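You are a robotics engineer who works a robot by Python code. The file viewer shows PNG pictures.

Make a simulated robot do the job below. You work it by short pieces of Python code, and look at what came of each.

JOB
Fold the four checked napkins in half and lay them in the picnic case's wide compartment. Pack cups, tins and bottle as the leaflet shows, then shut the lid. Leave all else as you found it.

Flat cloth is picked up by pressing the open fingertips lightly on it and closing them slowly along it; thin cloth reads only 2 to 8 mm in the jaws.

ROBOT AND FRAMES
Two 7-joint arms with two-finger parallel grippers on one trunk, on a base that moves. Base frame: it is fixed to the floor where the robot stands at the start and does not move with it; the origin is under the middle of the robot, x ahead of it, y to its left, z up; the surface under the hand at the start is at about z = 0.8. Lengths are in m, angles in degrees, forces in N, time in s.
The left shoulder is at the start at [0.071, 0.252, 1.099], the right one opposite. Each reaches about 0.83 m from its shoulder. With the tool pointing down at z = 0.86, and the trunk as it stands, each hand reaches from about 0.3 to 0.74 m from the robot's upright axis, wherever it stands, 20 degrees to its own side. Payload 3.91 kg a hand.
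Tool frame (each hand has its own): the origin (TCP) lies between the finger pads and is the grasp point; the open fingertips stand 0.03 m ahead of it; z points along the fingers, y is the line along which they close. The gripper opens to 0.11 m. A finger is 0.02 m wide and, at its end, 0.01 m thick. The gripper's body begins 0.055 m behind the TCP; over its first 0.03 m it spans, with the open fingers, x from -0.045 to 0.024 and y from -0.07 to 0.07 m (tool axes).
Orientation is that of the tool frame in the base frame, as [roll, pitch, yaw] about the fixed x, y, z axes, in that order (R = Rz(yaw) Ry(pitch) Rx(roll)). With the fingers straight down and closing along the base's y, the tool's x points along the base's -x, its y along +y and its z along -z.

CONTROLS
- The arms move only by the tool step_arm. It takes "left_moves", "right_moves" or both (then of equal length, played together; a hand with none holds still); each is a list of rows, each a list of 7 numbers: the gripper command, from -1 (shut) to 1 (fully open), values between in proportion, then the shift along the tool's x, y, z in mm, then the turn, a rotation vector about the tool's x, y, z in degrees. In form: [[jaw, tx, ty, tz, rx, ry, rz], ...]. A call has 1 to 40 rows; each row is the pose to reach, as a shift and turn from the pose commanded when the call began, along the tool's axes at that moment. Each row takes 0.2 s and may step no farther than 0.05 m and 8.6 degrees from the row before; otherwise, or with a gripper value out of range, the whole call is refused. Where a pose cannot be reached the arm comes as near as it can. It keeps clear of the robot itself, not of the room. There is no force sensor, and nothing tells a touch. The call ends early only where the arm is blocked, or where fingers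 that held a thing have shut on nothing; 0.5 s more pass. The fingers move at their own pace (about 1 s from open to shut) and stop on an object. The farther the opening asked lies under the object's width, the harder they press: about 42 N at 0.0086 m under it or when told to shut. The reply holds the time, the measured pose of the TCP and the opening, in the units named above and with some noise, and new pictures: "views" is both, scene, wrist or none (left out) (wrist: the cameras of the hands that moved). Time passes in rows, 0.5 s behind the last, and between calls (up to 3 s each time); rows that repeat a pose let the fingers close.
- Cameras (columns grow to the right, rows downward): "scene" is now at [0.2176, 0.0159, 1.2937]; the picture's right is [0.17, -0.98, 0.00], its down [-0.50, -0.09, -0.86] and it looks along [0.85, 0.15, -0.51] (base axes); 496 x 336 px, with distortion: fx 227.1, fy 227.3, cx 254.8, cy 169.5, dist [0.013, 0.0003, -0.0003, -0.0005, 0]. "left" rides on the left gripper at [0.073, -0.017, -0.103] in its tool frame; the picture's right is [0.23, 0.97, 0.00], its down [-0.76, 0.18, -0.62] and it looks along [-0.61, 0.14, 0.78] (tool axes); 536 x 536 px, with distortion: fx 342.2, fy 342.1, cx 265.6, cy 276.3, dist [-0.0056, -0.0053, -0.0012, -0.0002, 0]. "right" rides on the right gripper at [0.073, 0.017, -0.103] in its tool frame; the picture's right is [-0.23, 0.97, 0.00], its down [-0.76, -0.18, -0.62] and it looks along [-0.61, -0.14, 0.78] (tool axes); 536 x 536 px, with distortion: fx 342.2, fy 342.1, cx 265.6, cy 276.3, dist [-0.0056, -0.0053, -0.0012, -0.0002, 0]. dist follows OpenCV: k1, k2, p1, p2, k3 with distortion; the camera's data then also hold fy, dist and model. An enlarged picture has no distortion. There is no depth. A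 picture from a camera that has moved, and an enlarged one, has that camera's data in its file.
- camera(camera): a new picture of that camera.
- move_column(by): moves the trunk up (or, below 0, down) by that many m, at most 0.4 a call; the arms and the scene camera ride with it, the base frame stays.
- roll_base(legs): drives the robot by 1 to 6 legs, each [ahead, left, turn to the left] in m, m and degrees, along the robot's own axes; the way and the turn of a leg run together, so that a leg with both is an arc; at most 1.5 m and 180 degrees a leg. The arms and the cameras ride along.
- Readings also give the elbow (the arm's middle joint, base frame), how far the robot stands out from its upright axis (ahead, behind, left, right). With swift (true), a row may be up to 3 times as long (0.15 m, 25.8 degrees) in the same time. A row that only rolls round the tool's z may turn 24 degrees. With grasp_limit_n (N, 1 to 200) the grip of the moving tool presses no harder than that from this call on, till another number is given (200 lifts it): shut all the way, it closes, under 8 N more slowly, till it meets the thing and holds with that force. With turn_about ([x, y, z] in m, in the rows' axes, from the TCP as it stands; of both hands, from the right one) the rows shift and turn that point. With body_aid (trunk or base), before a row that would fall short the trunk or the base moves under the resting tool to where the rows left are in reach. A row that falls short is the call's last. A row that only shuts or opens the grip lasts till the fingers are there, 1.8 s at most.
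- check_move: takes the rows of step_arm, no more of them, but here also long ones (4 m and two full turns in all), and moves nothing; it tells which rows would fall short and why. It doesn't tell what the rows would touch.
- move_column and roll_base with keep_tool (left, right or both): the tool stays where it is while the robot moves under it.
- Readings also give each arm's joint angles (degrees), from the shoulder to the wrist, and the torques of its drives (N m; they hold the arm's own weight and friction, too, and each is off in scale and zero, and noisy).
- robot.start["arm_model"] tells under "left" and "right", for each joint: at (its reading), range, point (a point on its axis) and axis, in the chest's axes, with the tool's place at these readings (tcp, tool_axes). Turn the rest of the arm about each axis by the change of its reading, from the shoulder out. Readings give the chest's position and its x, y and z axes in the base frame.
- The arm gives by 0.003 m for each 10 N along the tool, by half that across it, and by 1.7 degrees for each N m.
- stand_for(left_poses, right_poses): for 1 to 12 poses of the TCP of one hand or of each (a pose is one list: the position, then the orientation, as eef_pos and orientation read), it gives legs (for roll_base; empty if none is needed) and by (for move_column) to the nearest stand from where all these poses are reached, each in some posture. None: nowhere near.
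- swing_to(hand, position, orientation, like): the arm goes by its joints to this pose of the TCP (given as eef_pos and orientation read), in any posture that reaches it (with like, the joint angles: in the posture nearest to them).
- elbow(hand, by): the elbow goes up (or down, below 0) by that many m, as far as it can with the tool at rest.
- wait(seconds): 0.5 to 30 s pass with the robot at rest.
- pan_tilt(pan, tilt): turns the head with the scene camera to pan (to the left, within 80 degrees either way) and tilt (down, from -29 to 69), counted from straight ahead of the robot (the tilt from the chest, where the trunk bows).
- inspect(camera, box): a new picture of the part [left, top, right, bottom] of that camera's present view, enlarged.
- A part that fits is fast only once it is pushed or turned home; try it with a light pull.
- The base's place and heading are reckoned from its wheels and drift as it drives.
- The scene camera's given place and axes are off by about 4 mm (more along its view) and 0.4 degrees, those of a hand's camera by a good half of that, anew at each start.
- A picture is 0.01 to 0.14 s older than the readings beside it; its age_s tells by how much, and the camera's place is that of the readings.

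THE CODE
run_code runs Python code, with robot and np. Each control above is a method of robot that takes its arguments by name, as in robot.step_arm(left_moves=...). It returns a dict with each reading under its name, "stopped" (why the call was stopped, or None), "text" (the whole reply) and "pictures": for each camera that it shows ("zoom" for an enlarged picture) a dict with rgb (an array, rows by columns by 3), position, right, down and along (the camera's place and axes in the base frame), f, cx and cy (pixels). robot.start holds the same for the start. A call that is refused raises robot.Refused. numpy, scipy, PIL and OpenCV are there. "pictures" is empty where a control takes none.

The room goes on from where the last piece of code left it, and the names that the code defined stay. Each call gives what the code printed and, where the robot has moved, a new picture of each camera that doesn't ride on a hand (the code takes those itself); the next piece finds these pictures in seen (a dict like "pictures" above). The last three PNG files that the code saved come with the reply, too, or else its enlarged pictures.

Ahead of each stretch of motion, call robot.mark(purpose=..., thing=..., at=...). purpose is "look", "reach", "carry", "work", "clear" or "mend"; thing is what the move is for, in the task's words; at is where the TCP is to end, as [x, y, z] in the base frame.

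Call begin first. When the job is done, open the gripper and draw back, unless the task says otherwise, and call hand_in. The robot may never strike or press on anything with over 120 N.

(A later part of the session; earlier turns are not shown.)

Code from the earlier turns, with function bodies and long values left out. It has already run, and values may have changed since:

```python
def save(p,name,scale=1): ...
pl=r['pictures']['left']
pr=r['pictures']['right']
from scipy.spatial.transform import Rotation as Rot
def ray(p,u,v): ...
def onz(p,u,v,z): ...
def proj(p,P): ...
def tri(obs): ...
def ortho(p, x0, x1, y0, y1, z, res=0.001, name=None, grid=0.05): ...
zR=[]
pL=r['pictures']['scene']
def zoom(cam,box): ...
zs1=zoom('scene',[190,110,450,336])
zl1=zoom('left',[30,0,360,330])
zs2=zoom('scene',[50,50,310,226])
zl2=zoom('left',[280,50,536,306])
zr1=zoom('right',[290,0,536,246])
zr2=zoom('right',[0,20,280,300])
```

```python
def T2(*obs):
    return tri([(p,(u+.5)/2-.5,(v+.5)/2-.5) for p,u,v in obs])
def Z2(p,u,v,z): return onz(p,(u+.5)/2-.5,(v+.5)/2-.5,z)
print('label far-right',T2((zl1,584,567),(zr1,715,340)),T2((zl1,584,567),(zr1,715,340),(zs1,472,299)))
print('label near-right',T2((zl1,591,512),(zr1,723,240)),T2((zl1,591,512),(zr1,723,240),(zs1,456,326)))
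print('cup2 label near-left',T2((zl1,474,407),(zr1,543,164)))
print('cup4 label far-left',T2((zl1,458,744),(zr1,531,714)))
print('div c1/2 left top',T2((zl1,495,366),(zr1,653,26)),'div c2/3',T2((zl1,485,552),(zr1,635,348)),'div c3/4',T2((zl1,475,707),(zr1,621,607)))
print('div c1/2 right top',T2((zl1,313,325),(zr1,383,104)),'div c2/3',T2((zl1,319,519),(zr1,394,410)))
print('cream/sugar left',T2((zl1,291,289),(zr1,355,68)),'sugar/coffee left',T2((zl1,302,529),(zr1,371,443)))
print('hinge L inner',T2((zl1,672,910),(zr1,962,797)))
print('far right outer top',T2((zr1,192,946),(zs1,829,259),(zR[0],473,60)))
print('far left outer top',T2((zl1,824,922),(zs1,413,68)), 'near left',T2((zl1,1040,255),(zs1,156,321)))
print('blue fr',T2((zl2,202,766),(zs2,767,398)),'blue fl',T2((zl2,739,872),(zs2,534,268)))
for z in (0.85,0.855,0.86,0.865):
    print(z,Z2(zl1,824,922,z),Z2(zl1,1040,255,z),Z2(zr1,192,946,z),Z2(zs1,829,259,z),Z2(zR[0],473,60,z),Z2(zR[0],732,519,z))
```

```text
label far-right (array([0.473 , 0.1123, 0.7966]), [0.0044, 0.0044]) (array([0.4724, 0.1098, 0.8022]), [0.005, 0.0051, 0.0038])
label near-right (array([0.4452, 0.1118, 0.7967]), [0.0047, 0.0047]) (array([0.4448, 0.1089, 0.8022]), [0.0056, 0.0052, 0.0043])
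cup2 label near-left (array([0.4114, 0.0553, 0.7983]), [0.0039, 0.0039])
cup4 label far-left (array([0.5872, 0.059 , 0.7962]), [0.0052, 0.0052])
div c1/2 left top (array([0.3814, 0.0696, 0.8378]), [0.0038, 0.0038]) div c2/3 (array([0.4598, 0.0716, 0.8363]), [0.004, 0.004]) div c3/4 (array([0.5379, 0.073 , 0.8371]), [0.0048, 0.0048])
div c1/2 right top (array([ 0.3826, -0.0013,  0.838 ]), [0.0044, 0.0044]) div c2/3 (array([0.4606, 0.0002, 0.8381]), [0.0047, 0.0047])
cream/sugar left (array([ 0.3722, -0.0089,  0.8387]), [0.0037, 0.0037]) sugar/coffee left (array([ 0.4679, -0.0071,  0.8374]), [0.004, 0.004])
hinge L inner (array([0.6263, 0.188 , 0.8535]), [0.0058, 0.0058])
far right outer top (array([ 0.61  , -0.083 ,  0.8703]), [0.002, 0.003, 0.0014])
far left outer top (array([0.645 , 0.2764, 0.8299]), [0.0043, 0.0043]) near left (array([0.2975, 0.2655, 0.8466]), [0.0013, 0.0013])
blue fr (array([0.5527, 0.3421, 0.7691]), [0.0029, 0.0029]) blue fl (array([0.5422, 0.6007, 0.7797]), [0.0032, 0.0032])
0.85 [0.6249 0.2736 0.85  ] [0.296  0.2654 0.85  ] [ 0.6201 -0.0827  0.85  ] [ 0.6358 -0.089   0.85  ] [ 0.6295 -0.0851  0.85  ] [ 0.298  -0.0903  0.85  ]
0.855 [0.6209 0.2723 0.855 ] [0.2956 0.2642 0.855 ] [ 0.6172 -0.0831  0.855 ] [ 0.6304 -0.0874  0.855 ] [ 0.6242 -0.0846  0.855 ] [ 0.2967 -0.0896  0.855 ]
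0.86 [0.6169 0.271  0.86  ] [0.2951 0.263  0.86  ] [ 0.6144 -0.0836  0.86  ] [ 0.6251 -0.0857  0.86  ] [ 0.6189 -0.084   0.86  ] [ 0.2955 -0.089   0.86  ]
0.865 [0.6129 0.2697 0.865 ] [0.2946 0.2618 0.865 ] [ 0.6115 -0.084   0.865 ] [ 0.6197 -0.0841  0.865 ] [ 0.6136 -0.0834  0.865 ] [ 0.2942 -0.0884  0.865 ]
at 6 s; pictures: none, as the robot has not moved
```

```python
from scipy.optimize import least_squares
AM=robot.start['arm_model']
R0=np.diag([-1.,1,-1])
def Rz(a): return Rot.from_euler('z',a,degrees=True).as_matrix()
def Ry(a): return Rot.from_euler('y',a,degrees=True).as_matrix()
def Rx(a): return Rot.from_euler('x',a,degrees=True).as_matrix()
def down(psi=0): return Rz(psi)@R0
def rpy(R): return Rot.from_matrix(R).as_euler('xyz',degrees=True).tolist()
def mat(o): return Rot.from_euler('xyz',o,degrees=True).as_matrix()
def fk(h,q,chest):
    m=AM[h]; R=np.eye(3); t=np.zeros(3); pts=[]
    for i in range(7):
        p=np.array(m['point'][i]); a=np.array(m['axis'][i]); a=a/np.linalg.norm(a)
        pts.append(R@p+t)
        Ri=Rot.from_rotvec(a*np.radians(q[i]-m['at'][i])).as_matrix()
        t=R@(p-Ri@p)+t; R=R@Ri
    cp,cR=chest
    tcp=R@np.array(m['tcp'])+t; TR=R@np.array(m['tool_axes']).T
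    return cp+cR@tcp, cR@TR, np.array([cp+cR@p for p in pts])
def chest_of(r): return np.array(r['chest position']),np.array(r['chest axes']).T
S=robot.start
for h in('left','right'):
    p,R,pts=fk(h,S[h+'_joint angles'],chest_of(S)); print(p,rpy(R)); print(pts)
def pose(p,R): return list(map(float,p))+rpy(R)
tests={
 'place Lfar':([pose([0.545,0.13,0.84],down(0))],[pose([0.365,0.13,0.84],down(0))]),
 'place Rfar':([pose([0.365,0.13,0.84],down(0))],[pose([0.545,0.13,0.84],down(0))]),
 'blue Lfar':([pose([0.50,0.45,0.83],down(0))],[pose([0.32,0.45,0.83],down(0))]),
 'blue side+':([pose([0.41,0.54,0.83],down(90))],[pose([0.41,0.36,0.83],down(90))]),
 'blue side-':([pose([0.41,0.54,0.83],down(-90))],[pose([0.41,0.36,0.83],down(-90))]),
 'yellow side+':([pose([0.69,0.54,0.83],down(90))],[pose([0.69,0.36,0.83],down(90))]),
 'yellow Lfar':([pose([0.78,0.45,0.83],down(0))],[pose([0.60,0.45,0.83],down(0))]),
}
for k,(l,rr) in tests.items():
    try:
        r=robot.stand_for(left_poses=l,right_poses=rr); print(k,r['text'])
    except Exception as e: print(k,'ERR',e)
```

```text
[0.3261 0.171  1.2129] [-179.93656330771364, 0.17751420256687486, -179.4648830277161]
[[0.0711 0.182  1.0994]
 [0.0711 0.252  1.0994]
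 [0.1266 0.318  1.1496]
 [0.2675 0.4499 1.2836]
 [0.2994 0.3673 1.3357]
 [0.3255 0.1712 1.4029]
 [0.3257 0.1712 1.3479]]
[ 0.4085 -0.1441  1.2402] [-179.77384333771332, -0.42514206072947364, 179.91607946231824]
[[ 0.0711 -0.182   1.0994]
 [ 0.0711 -0.252   1.0994]
 [ 0.1319 -0.3038  1.1593]
 [ 0.285  -0.3987  1.31  ]
 [ 0.3377 -0.3268  1.361 ]
 [ 0.41   -0.1434  1.4301]
 [ 0.4096 -0.1436  1.3752]]
place Lfar legs: []
by: 0.0
place Rfar legs: [[0.075, 0.075, 0.0]]
by: 0.0
blue Lfar legs: [[0.0, 0.3, 0.0]]
by: 0.0
blue side+ legs: [[0.075, 0.225, 0.0]]
by: 0.0
blue side- legs: [[0.075, 0.225, 0.0]]
by: 0.0
yellow side+ legs: [[0.15, 0.375, 0.0]]
by: -0.1
yellow Lfar legs: [[0.225, 0.45, 0.0], [0.0, 0.0, -15.0]]
by: 0.1
at 6 s; pictures: scene
```

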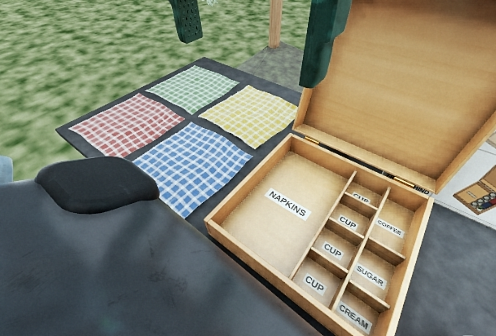

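```python
from scipy.spatial.transform import Slerp
ST={'r':robot.start,'cmd':{},'jaw':{'left':1.0,'right':1.0}}
def meas(h,r=None):
    r=r or ST['r']; return np.array(r[h+'_eef_pos']),mat(r[h+'_orientation'])
def sync(r,hs=('left','right')):
    ST['r']=r
    for h in hs: ST['cmd'][h]=meas(h,r)
sync(robot.start)
def J(w): return float(np.clip(w/0.055-1,-1,1))
def row(h,p,R,j,ref=None):
    p0_,R0_=ref or ST['cmd'][h]
    return [float(j)]+(R0_.T@(np.array(p)-p0_)*1000).tolist()+np.degrees(Rot.from_matrix(R0_.T@R).as_rotvec()).tolist()
def chk(L=None,R=None,off=(0,0,0)):
    kw={}
    off=np.array(off,float)
    if L: kw['left_moves']=[row('left',np.array(w[0])-off,w[1],w[2] if len(w)>2 else 0) for w in L]
    if R: kw['right_moves']=[row('right',np.array(w[0])-off,w[1],w[2] if len(w)>2 else 0) for w in R]
    return robot.check_move(**kw)['text']
def pair(c,psi,tilt=0,d=0.09):
    # c: midpoint of the fingertips; psi 0: left hand far, right near. tilt: fingers point to +y
    R=Rz(psi)@Rx(tilt)@R0; ax=Rz(psi)@np.array([1,0,0.]); c=np.array(c,float)-0.03*R[:,2]
    return (c+d*ax,R),(c-d*ax,R)
def chkpair(seq,off):
    P=[pair(*s) for s in seq]
    return chk([p[0] for p in P],[p[1] for p in P],off)
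print((Rx(30)@R0)[:,2])
for by in (0.3,0.35,0.4,0.45):
    print('blue line',by,chkpair([((0.41,0.452,0.95),0),((0.41,0.452,0.80),0),((0.42,0.452,0.96),0)],(0,by,0)))
for by in (0.05,0.1,0.15,0.2,0.25):
    print('lay',by,chkpair([((0.456,0.30,0.96),0),((0.456,0.27,0.9),0,10),((0.456,0.13,0.815),0,30),((0.456,0.10,0.93),0,10)],(0,by,0)))
```

```text
[ 0.     0.5   -0.866]
blue line 0.3 right hand would fall short: row 1, 2, 3 (row 1: the arm would meet the robot's body; short by 0.345 m and 0.0 degrees; the last pose is in reach with the trunk moved by 0.05 m; with body_aid the robot looks for a place from which the rows are in reach)
blue line 0.35 right hand would fall short: row 1, 2, 3 (row 1: the arm would meet the robot's body; short by 0.307 m and 0.0 degrees; the last pose is in reach with the trunk moved by 0.05 m; with body_aid the robot looks for a place from which the rows are in reach)
blue line 0.4 right hand would fall short: row 1, 2, 3 (row 1: the arm would meet the robot's body; short by 0.268 m and 0.0 degrees; another posture of the arm reaches the last pose; with body_aid the robot looks for a place from which the rows are in reach)
blue line 0.45 right hand would fall short: row 1, 2, 3 (row 1: the arm would meet the robot's body; short by 0.232 m and 0.0 degrees; another posture of the arm reaches the last pose; with body_aid the robot looks for a place from which the rows are in reach)
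lay 0.05 right hand would fall short: row 1, 2, 3, 4 (row 1: the arm would meet the robot's body; short by 0.41 m and 0.0 degrees; another posture of the arm reaches the last pose; with body_aid the robot looks for a place from which the rows are in reach)
lay 0.1 right hand would fall short: row 1, 2, 3, 4 (row 1: the arm would meet the robot's body; short by 0.367 m and 0.0 degrees; another posture of the arm reaches the last pose; with body_aid the robot looks for a place from which the rows are in reach)
lay 0.15 left hand would fall short: row 3 (row 3: the arm would meet the robot's body; short by 0.016 m and 2.0 degrees; another posture of the arm reaches the last pose; with body_aid the robot looks for a place from which the rows are in reach)
right hand would fall short: row 1, 2, 3 (row 1: the arm would meet the robot's body; short by 0.325 m and 0.0 degrees; another posture of the arm reaches the last pose; with body_aid the robot looks for a place from which the rows are in reach)
lay 0.2 left hand would fall short: row 3, 4 (row 3: the arm would meet the robot's body; short by 0.057 m and 7.0 degrees; no clear posture reaches the last pose from here; it does with the base 0.1 m ahead and 0.0 to the left; it does with the tool turned by [-15.0, 0.0, 0.0] degrees about the base axes; with body_aid the robot looks for a place from which the rows are in reach)
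right hand would fall short: row 1, 2, 3 (row 1: the arm would meet the robot's body; short by 0.283 m and 0.0 degrees; another posture of the arm reaches the last pose; with body_aid the robot looks for a place from which the rows are in reach)
lay 0.25 left hand would fall short: row 3, 4 (row 3: the arm would meet the robot's body; short by 0.097 m and 11.0 degrees; no clear posture reaches the last pose from here; it does with the base 0.0 m ahead and -0.1 to the left; it does with the tool turned by [-30.0, 0.0, 0.0] degrees about the base axes; with body_aid the robot looks for a place from which the rows are in reach)
right hand would fall short: row 1 (row 1: the arm would meet the robot's body; short by 0.241 m and 0.0 degrees; another posture of the arm reaches the last pose; with body_aid the robot looks for a place from which the rows are in reach)
at 6 s; pictures: scene
```

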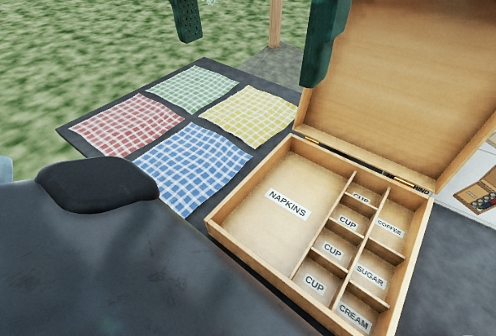

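```python
def short(t): 
    import re
    return re.sub(r'; with body_aid the robot looks for a place from which the rows are in reach','',t).replace('\n',' | ')
def chkpair(seq,off,pre=True):
    P=[pair(*s) for s in seq]; off=np.array(off,float)
    L=[p[0] for p in P]; R=[p[1] for p in P]
    if pre:
        L=[(np.array([0.5,0.22,1.0])+off,down(0))]+L; R=[(np.array([0.45,-0.15,0.97])+off,down(0))]+R
    return short(chk(L,R,off))
for by in (0.3,0.35,0.4,0.45):
    print('blue line',by,chkpair([((0.41,0.452,0.92),0),((0.41,0.452,0.80),0),((0.45,0.452,0.96),0)],(0,by,0)))
for by in (0.0,0.05,0.1,0.15,0.2):
    print('lay',by,chkpair([((0.456,0.30,0.96),0),((0.456,0.27,0.9),0,10),((0.456,0.13,0.815),0,30),((0.456,0.10,0.93),0,10)],(0,by,0)))
for bx in (0,0.05):
  for by in (0.35,0.45):
    print('yellow side',bx,by,chkpair([((0.62,0.452,0.92),90),((0.692,0.452,0.86),90),((0.692,0.452,0.80),90),((0.66,0.452,0.96),90),((0.5,0.452,0.96),0)],(bx,by,0)))
```

```text
blue line 0.3 right hand would fall short: row 2 (row 2: the arm would meet the robot's body; short by 0.022 m and 0.0 degrees; the last pose is in reach with the trunk moved by 0.05 m)
blue line 0.35 every row is in reach
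blue line 0.4 every row is in reach
blue line 0.45 every row is in reach
lay 0.0 right hand would fall short: row 2, 3 (row 2: the arm would meet the robot's body; short by 0.165 m and 0.0 degrees; another posture of the arm reaches the last pose)
lay 0.05 right hand would fall short: row 2, 3 (row 2: the arm would meet the robot's body; short by 0.114 m and 0.0 degrees; another posture of the arm reaches the last pose)
lay 0.1 right hand would fall short: row 2 (row 2: the arm would meet the robot's body; short by 0.063 m and 0.0 degrees; another posture of the arm reaches the last pose)
lay 0.15 left hand would fall short: row 4 (row 4: the arm would meet the robot's body; short by 0.016 m and 2.0 degrees; another posture of the arm reaches the last pose) | right hand would fall short: row 2 (row 2: the arm would meet the robot's body; short by 0.011 m and 0.0 degrees; another posture of the arm reaches the last pose)
lay 0.2 left hand would fall short: row 4, 5 (row 4: the arm would meet the robot's body; short by 0.054 m and 6.0 degrees; no clear posture reaches the last pose from here; it does with the base 0.1 m ahead and 0.0 to the left; it does with the tool turned by [-15.0, 0.0, 0.0] degrees about the base axes)
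yellow side 0 0.35 right hand would fall short: row 2, 3, 4, 5, 6 (row 2: joint 7 at its end (1 is at the shoulder); short by 0.087 m and 34.0 degrees; another posture of the arm reaches the last pose)
yellow side 0 0.45 left hand would fall short: row 4 (row 4: the arm is stretched; short by 0.01 m and 0.0 degrees; another posture of the arm reaches the last pose) | right hand would fall short: row 2, 3, 4, 5, 6 (row 2: joint 7 at its end (1 is at the shoulder); short by 0.072 m and 36.0 degrees; another posture of the arm reaches the last pose)
yellow side 0.05 0.35 right hand would fall short: row 2, 3, 4, 5, 6 (row 2: joint 7 at its end (1 is at the shoulder); short by 0.063 m and 28.0 degrees; the last pose is in reach with the trunk moved by 0.05 m)
yellow side 0.05 0.45 right hand would fall short: row 2, 3, 4, 5, 6 (row 2: joint 7 at its end (1 is at the shoulder); short by 0.048 m and 32.0 degrees; another posture of the arm reaches the last pose)
at 6 s; pictures: scene
```

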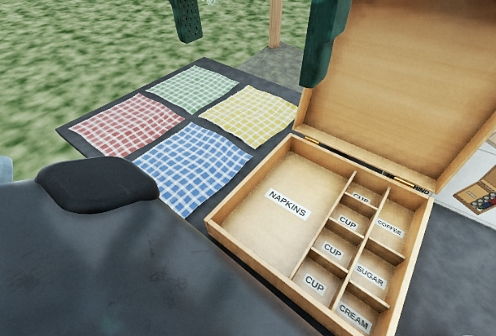

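```python
def pair(c,psi,tilt=0,d=0.09):
    # c: midpoint of the fingertips; psi 0: right hand far, left near; psi -90: side by side. tilt: fingers point to +y
    R=Rz(psi)@Rx(tilt)@R0; ax=Rz(psi)@np.array([1,0,0.]); c=np.array(c,float)-0.03*R[:,2]
    return (c-d*ax,R),(c+d*ax,R)
def chkpair(seq,off,pre=True):
    P=[pair(*s) for s in seq]; off=np.array(off,float)
    L=[p[0] for p in P]; R=[p[1] for p in P]
    if pre:
        L=[(np.array([0.40,0.17,0.97])+off,down(0))]+L; R=[(np.array([0.5,-0.15,1.0])+off,down(0))]+R
    return short(chk(L,R,off))
for by in (0.35,0.4,0.45,0.5):
    print('blue line',by,chkpair([((0.41,0.452,0.92),0),((0.41,0.452,0.80),0),((0.45,0.452,0.96),0)],(0,by,0)))
for by in (0.35,0.4,0.45,0.5):
    print('blue side',by,chkpair([((0.41,0.452,0.92),-90),((0.41,0.452,0.80),-90),((0.43,0.452,0.96),-90),((0.456,0.452,0.96),0)],(0,by,0)))
for bx in (0,0.04):
  for by in (0.05,0.1,0.15,0.2,0.25):
    print('lay',bx,by,chkpair([((0.456,0.28,0.96),0),((0.456,0.26,0.9),0,10),((0.456,0.13,0.815),0,25),((0.456,0.10,0.93),0,10)],(bx,by,0)))
for bx in (0,0.04):
  for by in (0.4,0.45,0.5):
    print('yellow side',bx,by,chkpair([((0.62,0.452,0.92),-90),((0.692,0.452,0.86),-90),((0.692,0.452,0.80),-90),((0.66,0.452,0.96),-90),((0.5,0.452,0.96),0)],(bx,by,0)))
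```

```text
blue line 0.35 every row is in reach
blue line 0.4 every row is in reach
blue line 0.45 every row is in reach
blue line 0.5 every row is in reach
blue side 0.35 every row is in reach
blue side 0.4 every row is in reach
blue side 0.45 every row is in reach
blue side 0.5 every row is in reach
lay 0 0.05 right hand would fall short: row 2, 3 (row 2: the arm would meet the robot's body; short by 0.12 m and 0.0 degrees; another posture of the arm reaches the last pose)
lay 0 0.1 right hand would fall short: row 2, 3 (row 2: the arm would meet the robot's body; short by 0.072 m and 0.0 degrees; another posture of the arm reaches the last pose)
lay 0 0.15 right hand would fall short: row 2 (row 2: the arm would meet the robot's body; short by 0.024 m and 0.0 degrees; another posture of the arm reaches the last pose)
lay 0 0.2 every row is in reach
lay 0 0.25 left hand would fall short: row 4, 5 (row 4: the arm would meet the robot's body; short by 0.041 m and 4.0 degrees; no clear posture reaches the last pose from here; it does with the base -0.071 m ahead and -0.071 to the left; it does with the tool turned by [-15.0, 0.0, 0.0] degrees about the base axes)
lay 0.04 0.05 right hand would fall short: row 2, 3 (row 2: the arm would meet the robot's body; short by 0.107 m and 0.0 degrees; another posture of the arm reaches the last pose)
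lay 0.04 0.1 right hand would fall short: row 2, 3 (row 2: the arm would meet the robot's body; short by 0.057 m and 0.0 degrees; another posture of the arm reaches the last pose)
lay 0.04 0.15 right hand would fall short: row 2 (row 2: the arm would meet the robot's body; short by 0.01 m and 0.0 degrees; another posture of the arm reaches the last pose)
lay 0.04 0.2 every row is in reach
lay 0.04 0.25 left hand would fall short: row 4, 5 (row 4: the arm would meet the robot's body; short by 0.051 m and 5.0 degrees; no clear posture reaches the last pose from here; it does with the base -0.071 m ahead and -0.071 to the left; it does with the tool turned by [-15.0, 0.0, 0.0] degrees about the base axes)
yellow side 0 0.4 right hand would fall short: row 3, 4, 5 (row 3: the arm is stretched; short by 0.018 m and 0.0 degrees; another posture of the arm reaches the last pose)
yellow side 0 0.45 left hand would fall short: row 4 (row 4: the arm is stretched; short by 0.01 m and 0.0 degrees; another posture of the arm reaches the last pose) | right hand would fall short: row 4 (row 4: the arm is stretched; short by 0.02 m and 0.0 degrees; another posture of the arm reaches the last pose)
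yellow side 0 0.5 left hand would fall short: row 3, 4, 5 (row 3: the arm is stretched; short by 0.018 m and 0.0 degrees; another posture of the arm reaches the last pose)
yellow side 0.04 0.4 every row is in reach
yellow side 0.04 0.45 every row is in reach
yellow side 0.04 0.5 every row is in reach
at 6 s; pictures: scene
```

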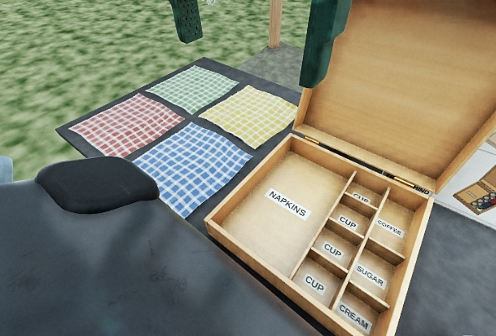

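```python
def brief(r):
    print('t',r['t'],'stopped',r['stopped'],'base',r['robot x, y, heading'],'chest',r['chest position'])
    for h in('left','right'): print(' ',h,r[h+'_eef_pos'],r[h+'_orientation'],'w',r[h+'_width'],'q',r[h+'_joint angles'],'tq',r[h+'_joint torques'])
def roll_to(x,y,th=0.0,**kw):
    bx,by,bt=ST['r']['robot x, y, heading']
    d=Rz(-bt)@np.array([x-bx,y-by,0])
    r=robot.roll_base(legs=[[float(d[0]),float(d[1]),float(th-bt)]],**kw); sync(r); brief(r); return r
robot.mark(purpose='reach',thing='blue napkin',at=[0.32,0.452,0.83])
r=robot.pan_tilt(pan=0,tilt=50); sync(r)
r=roll_to(0.0,0.39); print(r['stands out'])
p1=r['pictures']['scene']
zb=zoom('scene',[100,100,340,300])
ortho(zb,0.22,0.9,0.2,0.9,0.8,name='o1.png',res=0.0008)
pl1=robot.camera(camera='left')['pictures']['left']; pr1=robot.camera(camera='right')['pictures']['right']
ortho(pl1,0.2,0.9,0.2,0.95,0.8,name='o2.png',res=0.0008)
ortho(pr1,0.2,0.9,-0.1,0.7,0.8,name='o3.png',res=0.0008)
```

```text
t 11.9 stopped None base [0.0019, 0.3888, 0.1] chest [0.057, 0.3886, 1.1093]
  left [0.3293, 0.5593, 1.2127] [-179.9, 0.1, -179.5] w 0.1098 q [161.9, 41.4, -80.3, 112.9, 135.9, -108.7, 82.9] tq [8.03, -1.45, 7.19, -4.28, 0.03, 0.0, 0.13]
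  right [0.4115, 0.2448, 1.2404] [-179.7, -0.4, 180.0] w 0.1098 q [164.4, 31.2, -90.4, 92.6, -48.9, 109.7, -111.3] tq [12.93, -2.28, 4.65, -2.91, -0.14, 0.16, 0.13]
[0.46, 0.3, 0.52, 0.46]
at 12 s; pictures: scene, o1.png, o2.png, o3.png
```

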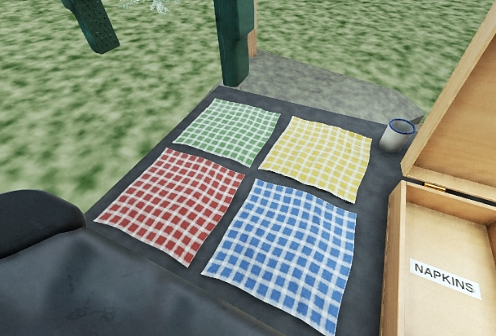

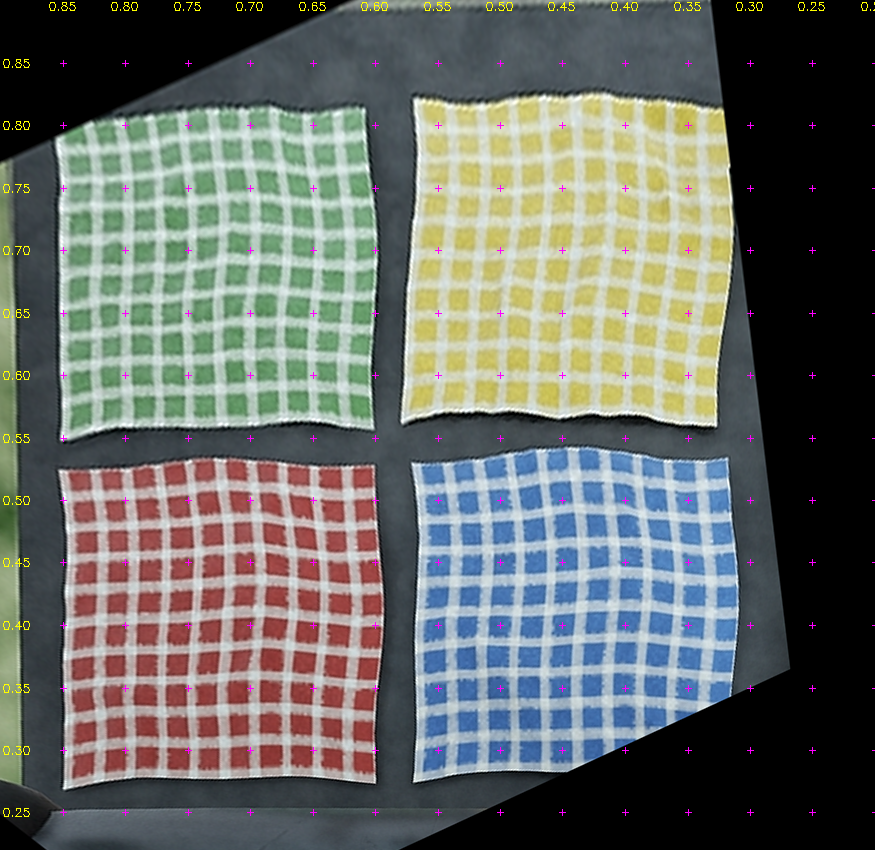

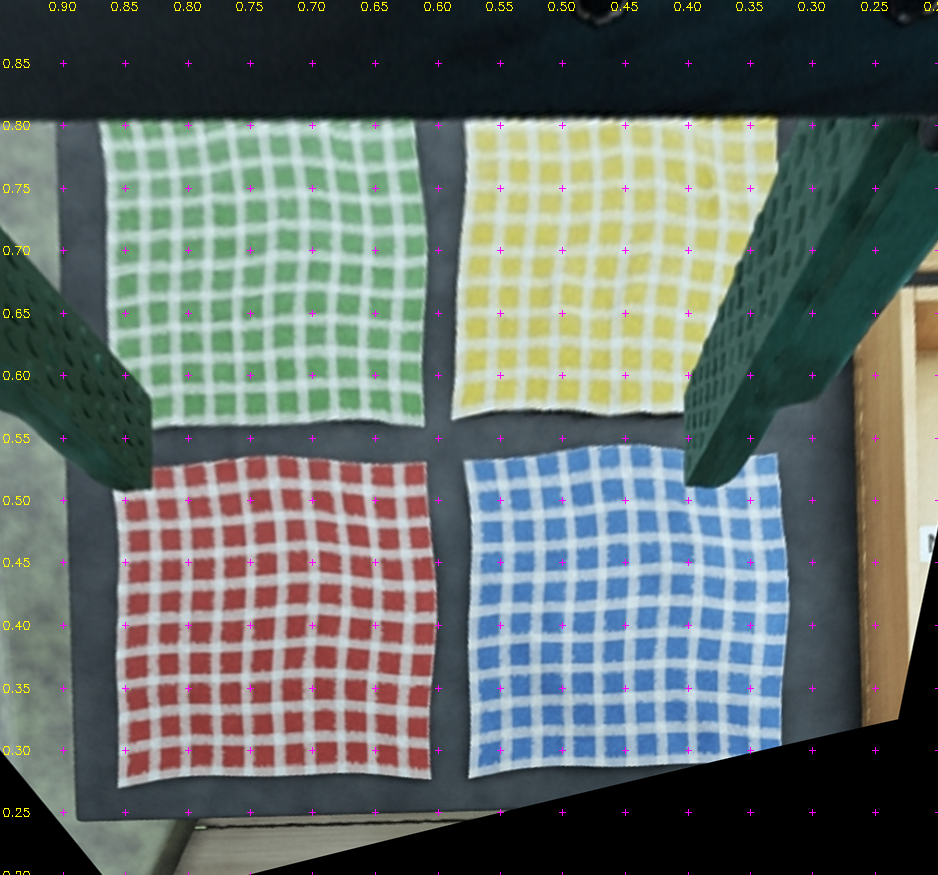

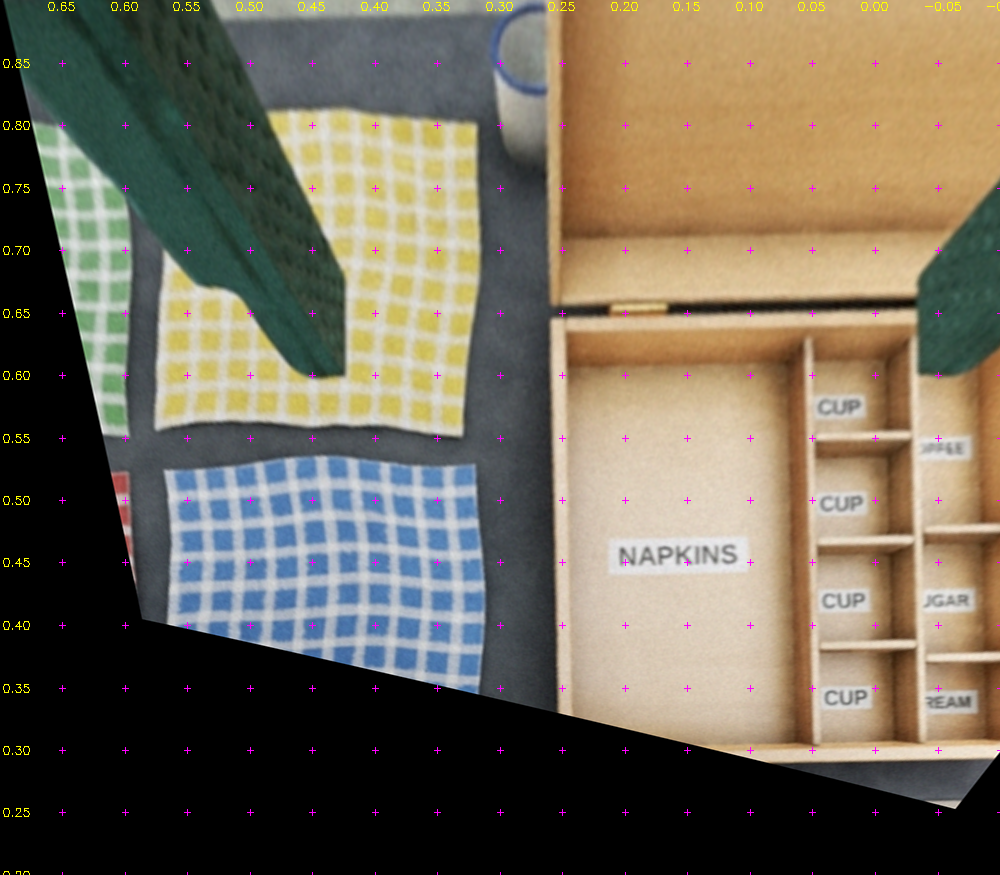

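```python
from scipy.interpolate import PchipInterpolator
def plan(L=None,R=None,v=0.042,w=7.5,n=None,ease=True):
    """waypoints (pos,R,jaw) per hand, same count; returns dict of absolute samples"""
    W={h:x for h,x in(('left',L),('right',R)) if x}
    K=len(next(iter(W.values())))
    full={h:[(ST['cmd'][h][0],ST['cmd'][h][1],ST['jaw'][h])]+[(np.array(a[0],float),a[1],a[2]) for a in x] for h,x in W.items()}
    seg=[]
    for k in range(K):
        d=1e-3
        for h,f in full.items():
            d=max(d,np.linalg.norm(f[k+1][0]-f[k][0])/v,np.degrees(Rot.from_matrix(f[k][1].T@f[k+1][1]).magnitude())/w)
        seg.append(d)
    s=np.r_[0,np.cumsum(seg)]
    fs={}
    for h,f in full.items():
        P=PchipInterpolator(s,np.array([a[0] for a in f])) if K>1 else (lambda t,f=f:f[0][0]+np.outer(t/s[-1],f[1][0]-f[0][0]))
        fs[h]=(P,Slerp(s,Rot.from_matrix([a[1] for a in f])),[a[2] for a in f])
    N=n or int(np.ceil(s[-1]))+(2 if ease else 0)
    while True:
        vel=np.ones(N)
        if ease and N>=4: vel[0]=vel[-1]=0.4; vel[1]=vel[-2]=0.8
        t=np.minimum(np.cumsum(vel)/vel.sum()*s[-1],s[-1])
        out={};ok=True
        for h,(P,Sl,jw) in fs.items():
            pp=P(t); RR=Sl(t).as_matrix(); jj=np.interp(t,s,jw)
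            p_=np.vstack([full[h][0][0],pp]); R_=Rot.from_matrix(np.concatenate([[full[h][0][1]],RR]))
            if np.linalg.norm(np.diff(p_,axis=0),axis=1).max()>0.0485 or np.degrees((R_[:-1].inv()*R_[1:]).magnitude()).max()>8.4: ok=False
            out[h]=list(zip(pp,RR,jj))
        if ok: return out
        N+=1
def kwrows(pl_): return {h+'_moves':[row(h,*a) for a in x] for h,x in pl_.items()}
def check(pl_): 
    n=len(next(iter(pl_.values())))
    if n>40:
        idx=np.unique(np.round(np.linspace(0,n-1,40)).astype(int)); pl_={h:[x[i] for i in idx] for h,x in pl_.items()}
    return short(robot.check_move(**kwrows(pl_))['text'])
def run(pl_,views='none',force=False,quiet=False,**kw):
    c=check(pl_)
    if 'every row is in reach' not in c and not force:
        raise RuntimeError('NOT MOVED: '+c)
    n=len(next(iter(pl_.values())))
    for i in range(0,n,40):
        part={h:x[i:i+40] for h,x in pl_.items()}
        r=robot.step_arm(**kwrows(part),views=views,**kw)
        ST['r']=r
        for h,x in part.items():
            ST['cmd'][h]=(x[-1][0],x[-1][1]); ST['jaw'][h]=x[-1][2]
        if r['stopped']:
            sync(r,part.keys()); print(r['text']); raise RuntimeError('stopped: '+str(r['stopped']))
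    if not quiet:
        brief(r)
        for h in pl_: print('  err',h,(meas(h,r)[0]-ST['cmd'][h][0])*1000)
    return r
def pj(c,psi,tilt,j,d=0.085):
    a,b=pair(c,psi,tilt,d); return (a[0],a[1],j),(b[0],b[1],j)
a,b=pj((0.41,0.446,0.865),0,0,J(0.05))
P=plan(L=[((0.345,0.53,1.02),down(0),0.3),a],R=[((0.50,0.29,1.02),down(0),0.3),b])
print(len(P['left']),check(P))
robot.mark(purpose='reach',thing='blue napkin',at=[0.325,0.446,0.83])
r=run(P,views='both')
pl2,pr2,ps2=[r['pictures'][k] for k in('left','right','scene')]
save(pl2,'l.png',1.5);save(pr2,'r.png',1.5)
```

```text
13 every row is in reach
t 15.1 stopped None base [0.0019, 0.3889, 0.1] chest [0.0569, 0.3882, 1.1096]
  left [0.3256, 0.4458, 0.895] [-179.9, 0.1, 180.0] w 0.049 q [130.6, 22.5, -102.7, 131.7, 91.7, -77.0, 107.9] tq [9.86, 0.96, 8.99, -0.21, -0.03, 0.0, 0.11]
  right [0.495, 0.446, 0.8944] [-179.8, -0.1, 179.9] w 0.0513 q [129.9, 1.0, -105.6, 81.8, -77.4, 76.7, -102.0] tq [18.06, 1.05, 6.85, -0.44, -0.05, 0.01, 0.07]
  err left [ 0.6 -0.2  0. ]
  err right [ 0.   0.  -0.6]
at 15 s; pictures: scene, l.png, r.png
```

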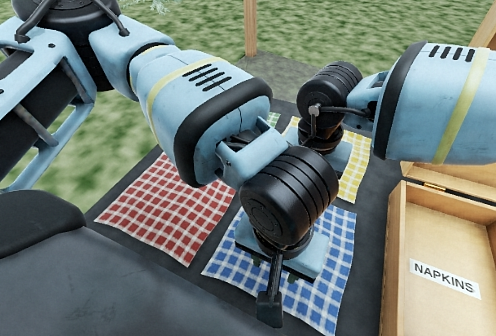

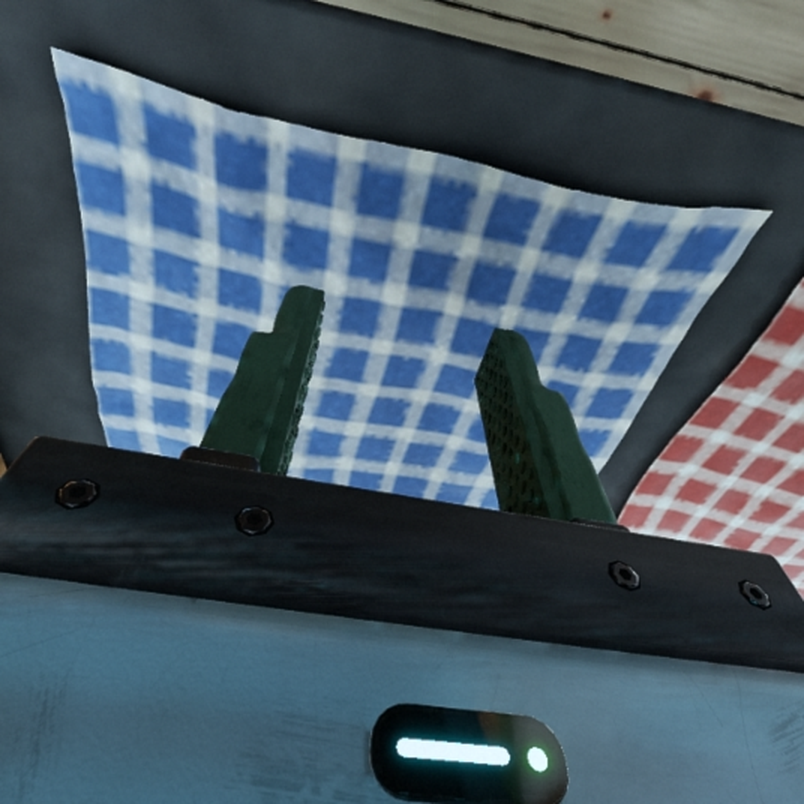

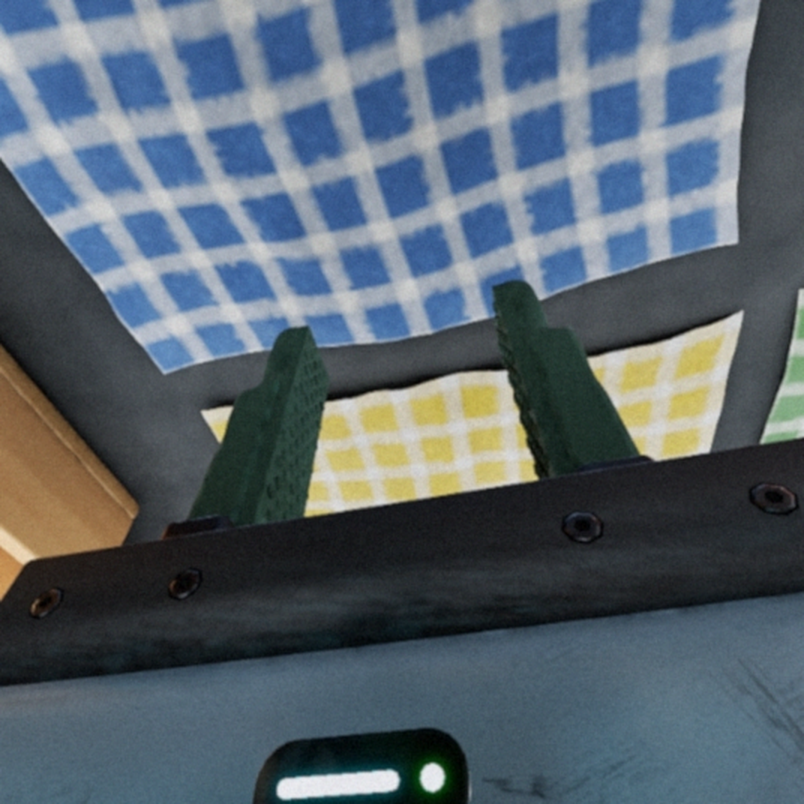

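```python
def S_(u,s): return (u+.5)/s-.5
def Zs(p,u,v,z,s=1.5): return onz(p,S_(u,s),S_(v,s),z)
def from_ortho(p,x,y,z=0.8): u,v=proj(p,[x,y,z])[0]; return (p,u,v)
for z in (0.795,0.8,0.805):
    a,b=Zs(pl2,51,47,z),Zs(pl2,772,211,z); c,d=Zs(pr2,164,374,z),Zs(pr2,737,243,z)
    print(z,a,b,np.linalg.norm(a-b),(a+b)/2,'|',c,d,np.linalg.norm(c-d),(c+d)/2)
# with the high pictures
print(tri([(pl2,S_(772,1.5),S_(211,1.5)),from_ortho(pl1,0.9-778*0.0008,0.95-469*0.0008)]))
print(tri([(pr2,S_(164,1.5),S_(374,1.5)),from_ortho(pr1,0.9-464*0.0008,0.7-476*0.0008)]))
print(tri([(pr2,S_(737,1.5),S_(243,1.5)),from_ortho(pr1,0.9-470*0.0008,0.7-164*0.0008)]))
print('high widths', (778-464)*0.0008,(476-164)*0.0008)
ortho(pl2,0.24,0.45,0.28,0.62,0.8,name='o1.png',res=0.0004,grid=0.02)
ortho(pr2,0.40,0.61,0.28,0.62,0.8,name='o2.png',res=0.0004,grid=0.02)
```

```text
0.795 [0.2871 0.3197 0.795 ] [0.2795 0.5817 0.795 ] 0.26212206592599585 [0.2833 0.4507 0.795 ] | [0.5294 0.3215 0.795 ] [0.5244 0.5757 0.795 ] 0.2543013796745051 [0.5269 0.4486 0.795 ]
0.8 [0.2863 0.3224 0.8   ] [0.2789 0.5779 0.8   ] 0.2556722119415964 [0.2826 0.4502 0.8   ] | [0.5267 0.325  0.8   ] [0.5219 0.5729 0.8   ] 0.24801612560444816 [0.5243 0.4489 0.8   ]
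0.805 [0.2854 0.325  0.805 ] [0.2782 0.5742 0.805 ] 0.24922235795719686 [0.2818 0.4496 0.805 ] | [0.5241 0.3284 0.805 ] [0.5193 0.5701 0.805 ] 0.24173087153439124 [0.5217 0.4493 0.805 ]
(array([0.2778, 0.5744, 0.8048]), [0.0004, 0.0004])
(array([0.531 , 0.3199, 0.7927]), [0.0004, 0.0004])
(array([0.5305, 0.5811, 0.782 ]), [0.0018, 0.0018])
high widths 0.25120000000000003 0.24960000000000002
at 15 s; pictures: o1.png, o2.png
```

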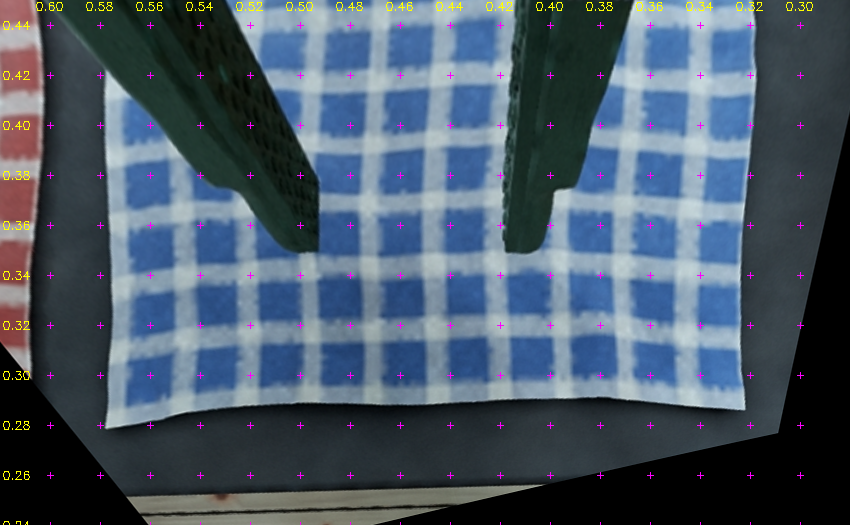

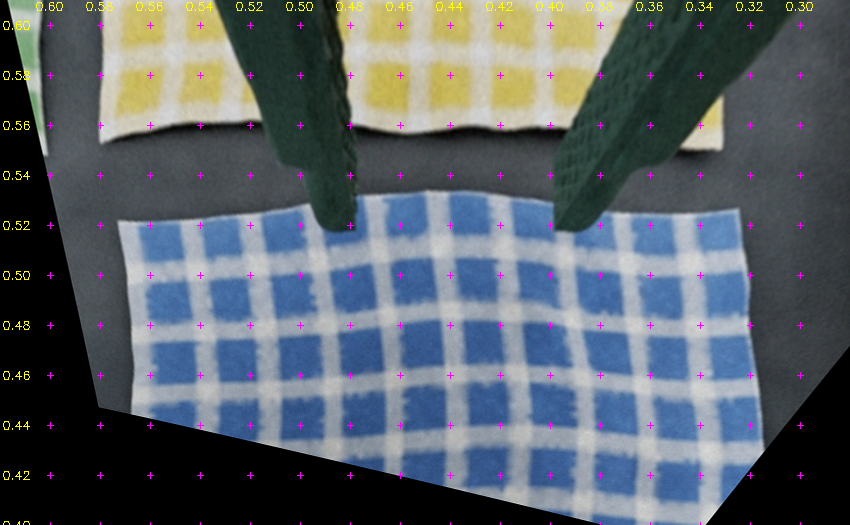

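```python
def lin(L=None,R=None,fr=(0.25,0.55,0.8,0.92,1.0)):
    out={}
    for h,a in(('left',L),('right',R)):
        if a is None: continue
        p0_,R0_=ST['cmd'][h]; j0=ST['jaw'][h]; sl=Slerp([0,1],Rot.from_matrix([R0_,a[1]]))
        out[h]=[(p0_+(np.array(a[0])-p0_)*f,sl(f).as_matrix(),j0+(a[2]-j0)*f) for f in fr]
    return out
r=run(lin(L=((0.325,0.450,0.827),down(0),J(0.05)),R=((0.49,0.445,0.826),down(0),J(0.05))),views='wrist')
save(r['pictures']['left'],'l.png',1.5);save(r['pictures']['right'],'r.png',1.5)
```

```text
t 16.7 stopped None base [0.0019, 0.3889, 0.1] chest [0.056, 0.3879, 1.1099]
  left [0.3256, 0.4493, 0.8321] [179.8, 0.3, 179.9] w 0.049 q [124.5, 21.3, -110.2, 130.1, 81.1, -73.3, 109.4] tq [7.92, -0.17, 3.92, -0.15, 0.09, 0.08, 0.09]
  right [0.4894, 0.4452, 0.8271] [180.0, 0.0, 179.9] w 0.0486 q [124.4, -0.2, -110.7, 81.3, -81.8, 70.3, -100.7] tq [16.84, 0.07, 6.04, 0.57, 0.04, 0.17, 0.12]
  err left [ 0.6 -0.7  5.1]
  err right [-0.6  0.2  1.1]
at 17 s; pictures: scene, l.png, r.png
```

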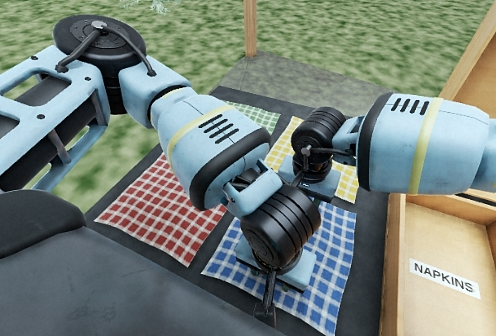

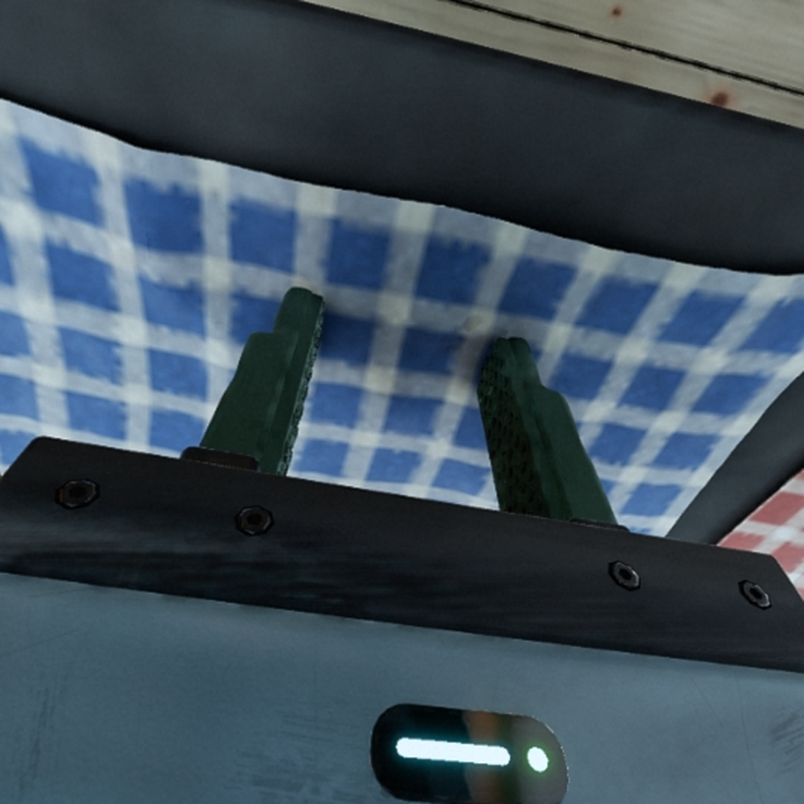

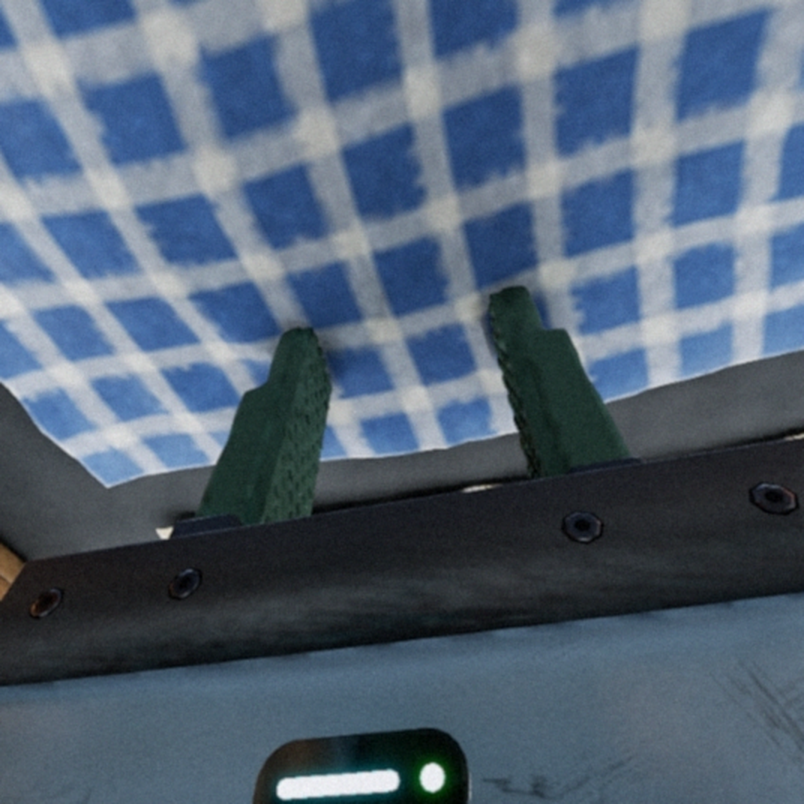

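```python
def pinch(Lp,Rp,n=9,hold=2):
    out={}
    for h,a in(('left',Lp),('right',Rp)):
        j0=ST['jaw'][h]
        out[h]=[(np.array(a[0],float),a[1],j0+(-1-j0)*min(1,(i+1)/n)) for i in range(n+hold)]
    return out
robot.mark(purpose='work',thing='blue napkin: pinch on its middle line to fold it',at=[0.325,0.45,0.83])
r=run(pinch(((0.325,0.450,0.830),down(0)),((0.49,0.445,0.825),down(0))),views='wrist')
save(r['pictures']['left'],'l.png',1.5);save(r['pictures']['right'],'r.png',1.5)
```

```text
t 20.5 stopped None base [0.0019, 0.389, 0.1] chest [0.0561, 0.388, 1.1098]
  left [0.3258, 0.4497, 0.8321] [-179.9, 0.2, 179.9] w 0.0019 q [124.4, 21.6, -110.1, 130.2, 81.0, -73.2, 109.2] tq [8.71, -0.01, 7.28, 0.08, -0.07, 0.2, 0.1]
  right [0.4893, 0.4448, 0.8271] [179.9, 0.0, 180.0] w 0.0019 q [124.4, 0.0, -110.7, 81.6, -81.9, 70.2, -100.7] tq [15.37, -0.47, 5.34, 0.15, -0.03, -0.11, 0.08]
  err left [ 0.8 -0.3  2.1]
  err right [-0.7 -0.2  2.1]
at 21 s; pictures: scene, l.png, r.png
```

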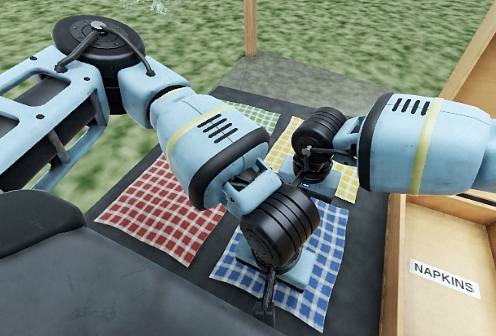

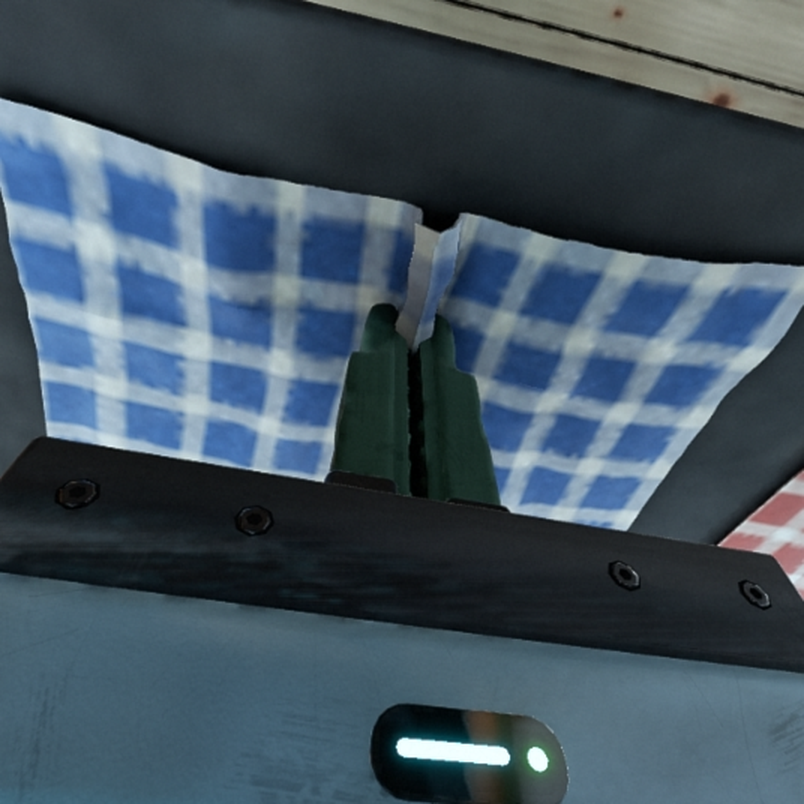

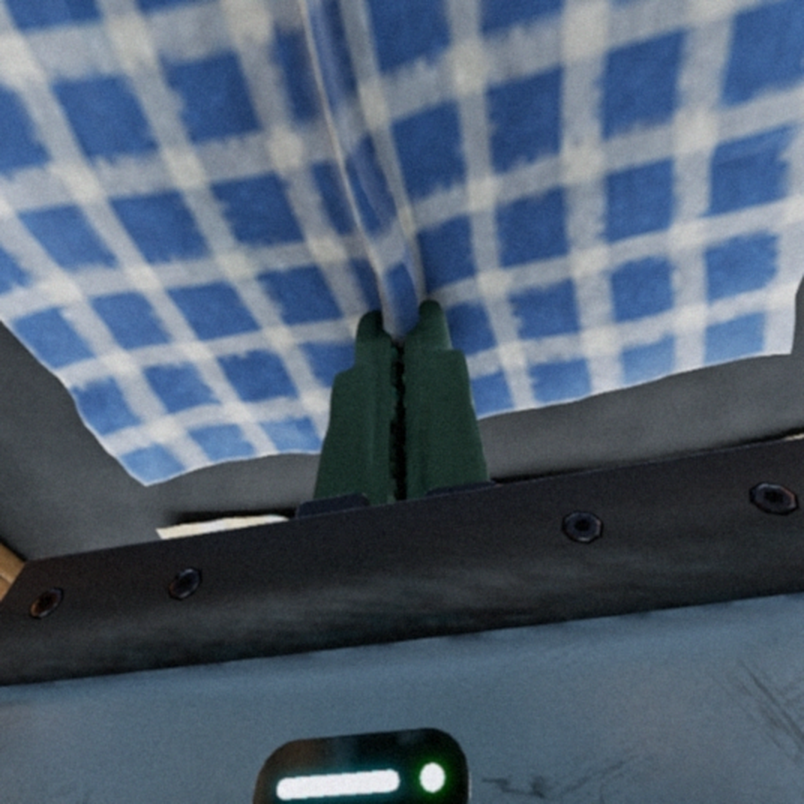

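```python
P=plan(L=[((0.327,0.450,0.90),down(0),-1),((0.372,0.458,0.975),down(0),-1)],R=[((0.492,0.446,0.895),down(0),-1),((0.537,0.458,0.970),down(0),-1)],v=0.025)
robot.mark(purpose='work',thing='blue napkin: lift by the middle line so it folds in half',at=[0.372,0.458,0.975])
r=run(P,views='both')
save(r['pictures']['left'],'l.png',1.5);save(r['pictures']['right'],'r.png',1.5)
save(zoom('scene',[160,100,400,336]),'z.png',2)
```

```text
t 22.7 stopped None base [0.0019, 0.3889, 0.1] chest [0.0572, 0.3882, 1.109]
  left [0.3726, 0.4581, 0.976] [-179.8, 0.0, 179.9] w 0.0019 q [138.3, 27.2, -95.9, 123.7, 105.2, -83.1, 94.6] tq [10.62, 0.5, 9.64, -1.98, -0.06, 0.0, 0.09]
  right [0.5372, 0.4579, 0.9702] [180.0, 0.0, 180.0] w 0.0019 q [134.2, -3.1, -100.6, 67.0, -72.3, 85.4, -111.9] tq [18.49, 1.25, 6.02, -0.79, -0.15, 0.02, 0.11]
  err left [0.6 0.1 1. ]
  err right [ 0.2 -0.1  0.2]
at 23 s; pictures: scene, l.png, r.png, z.png
```

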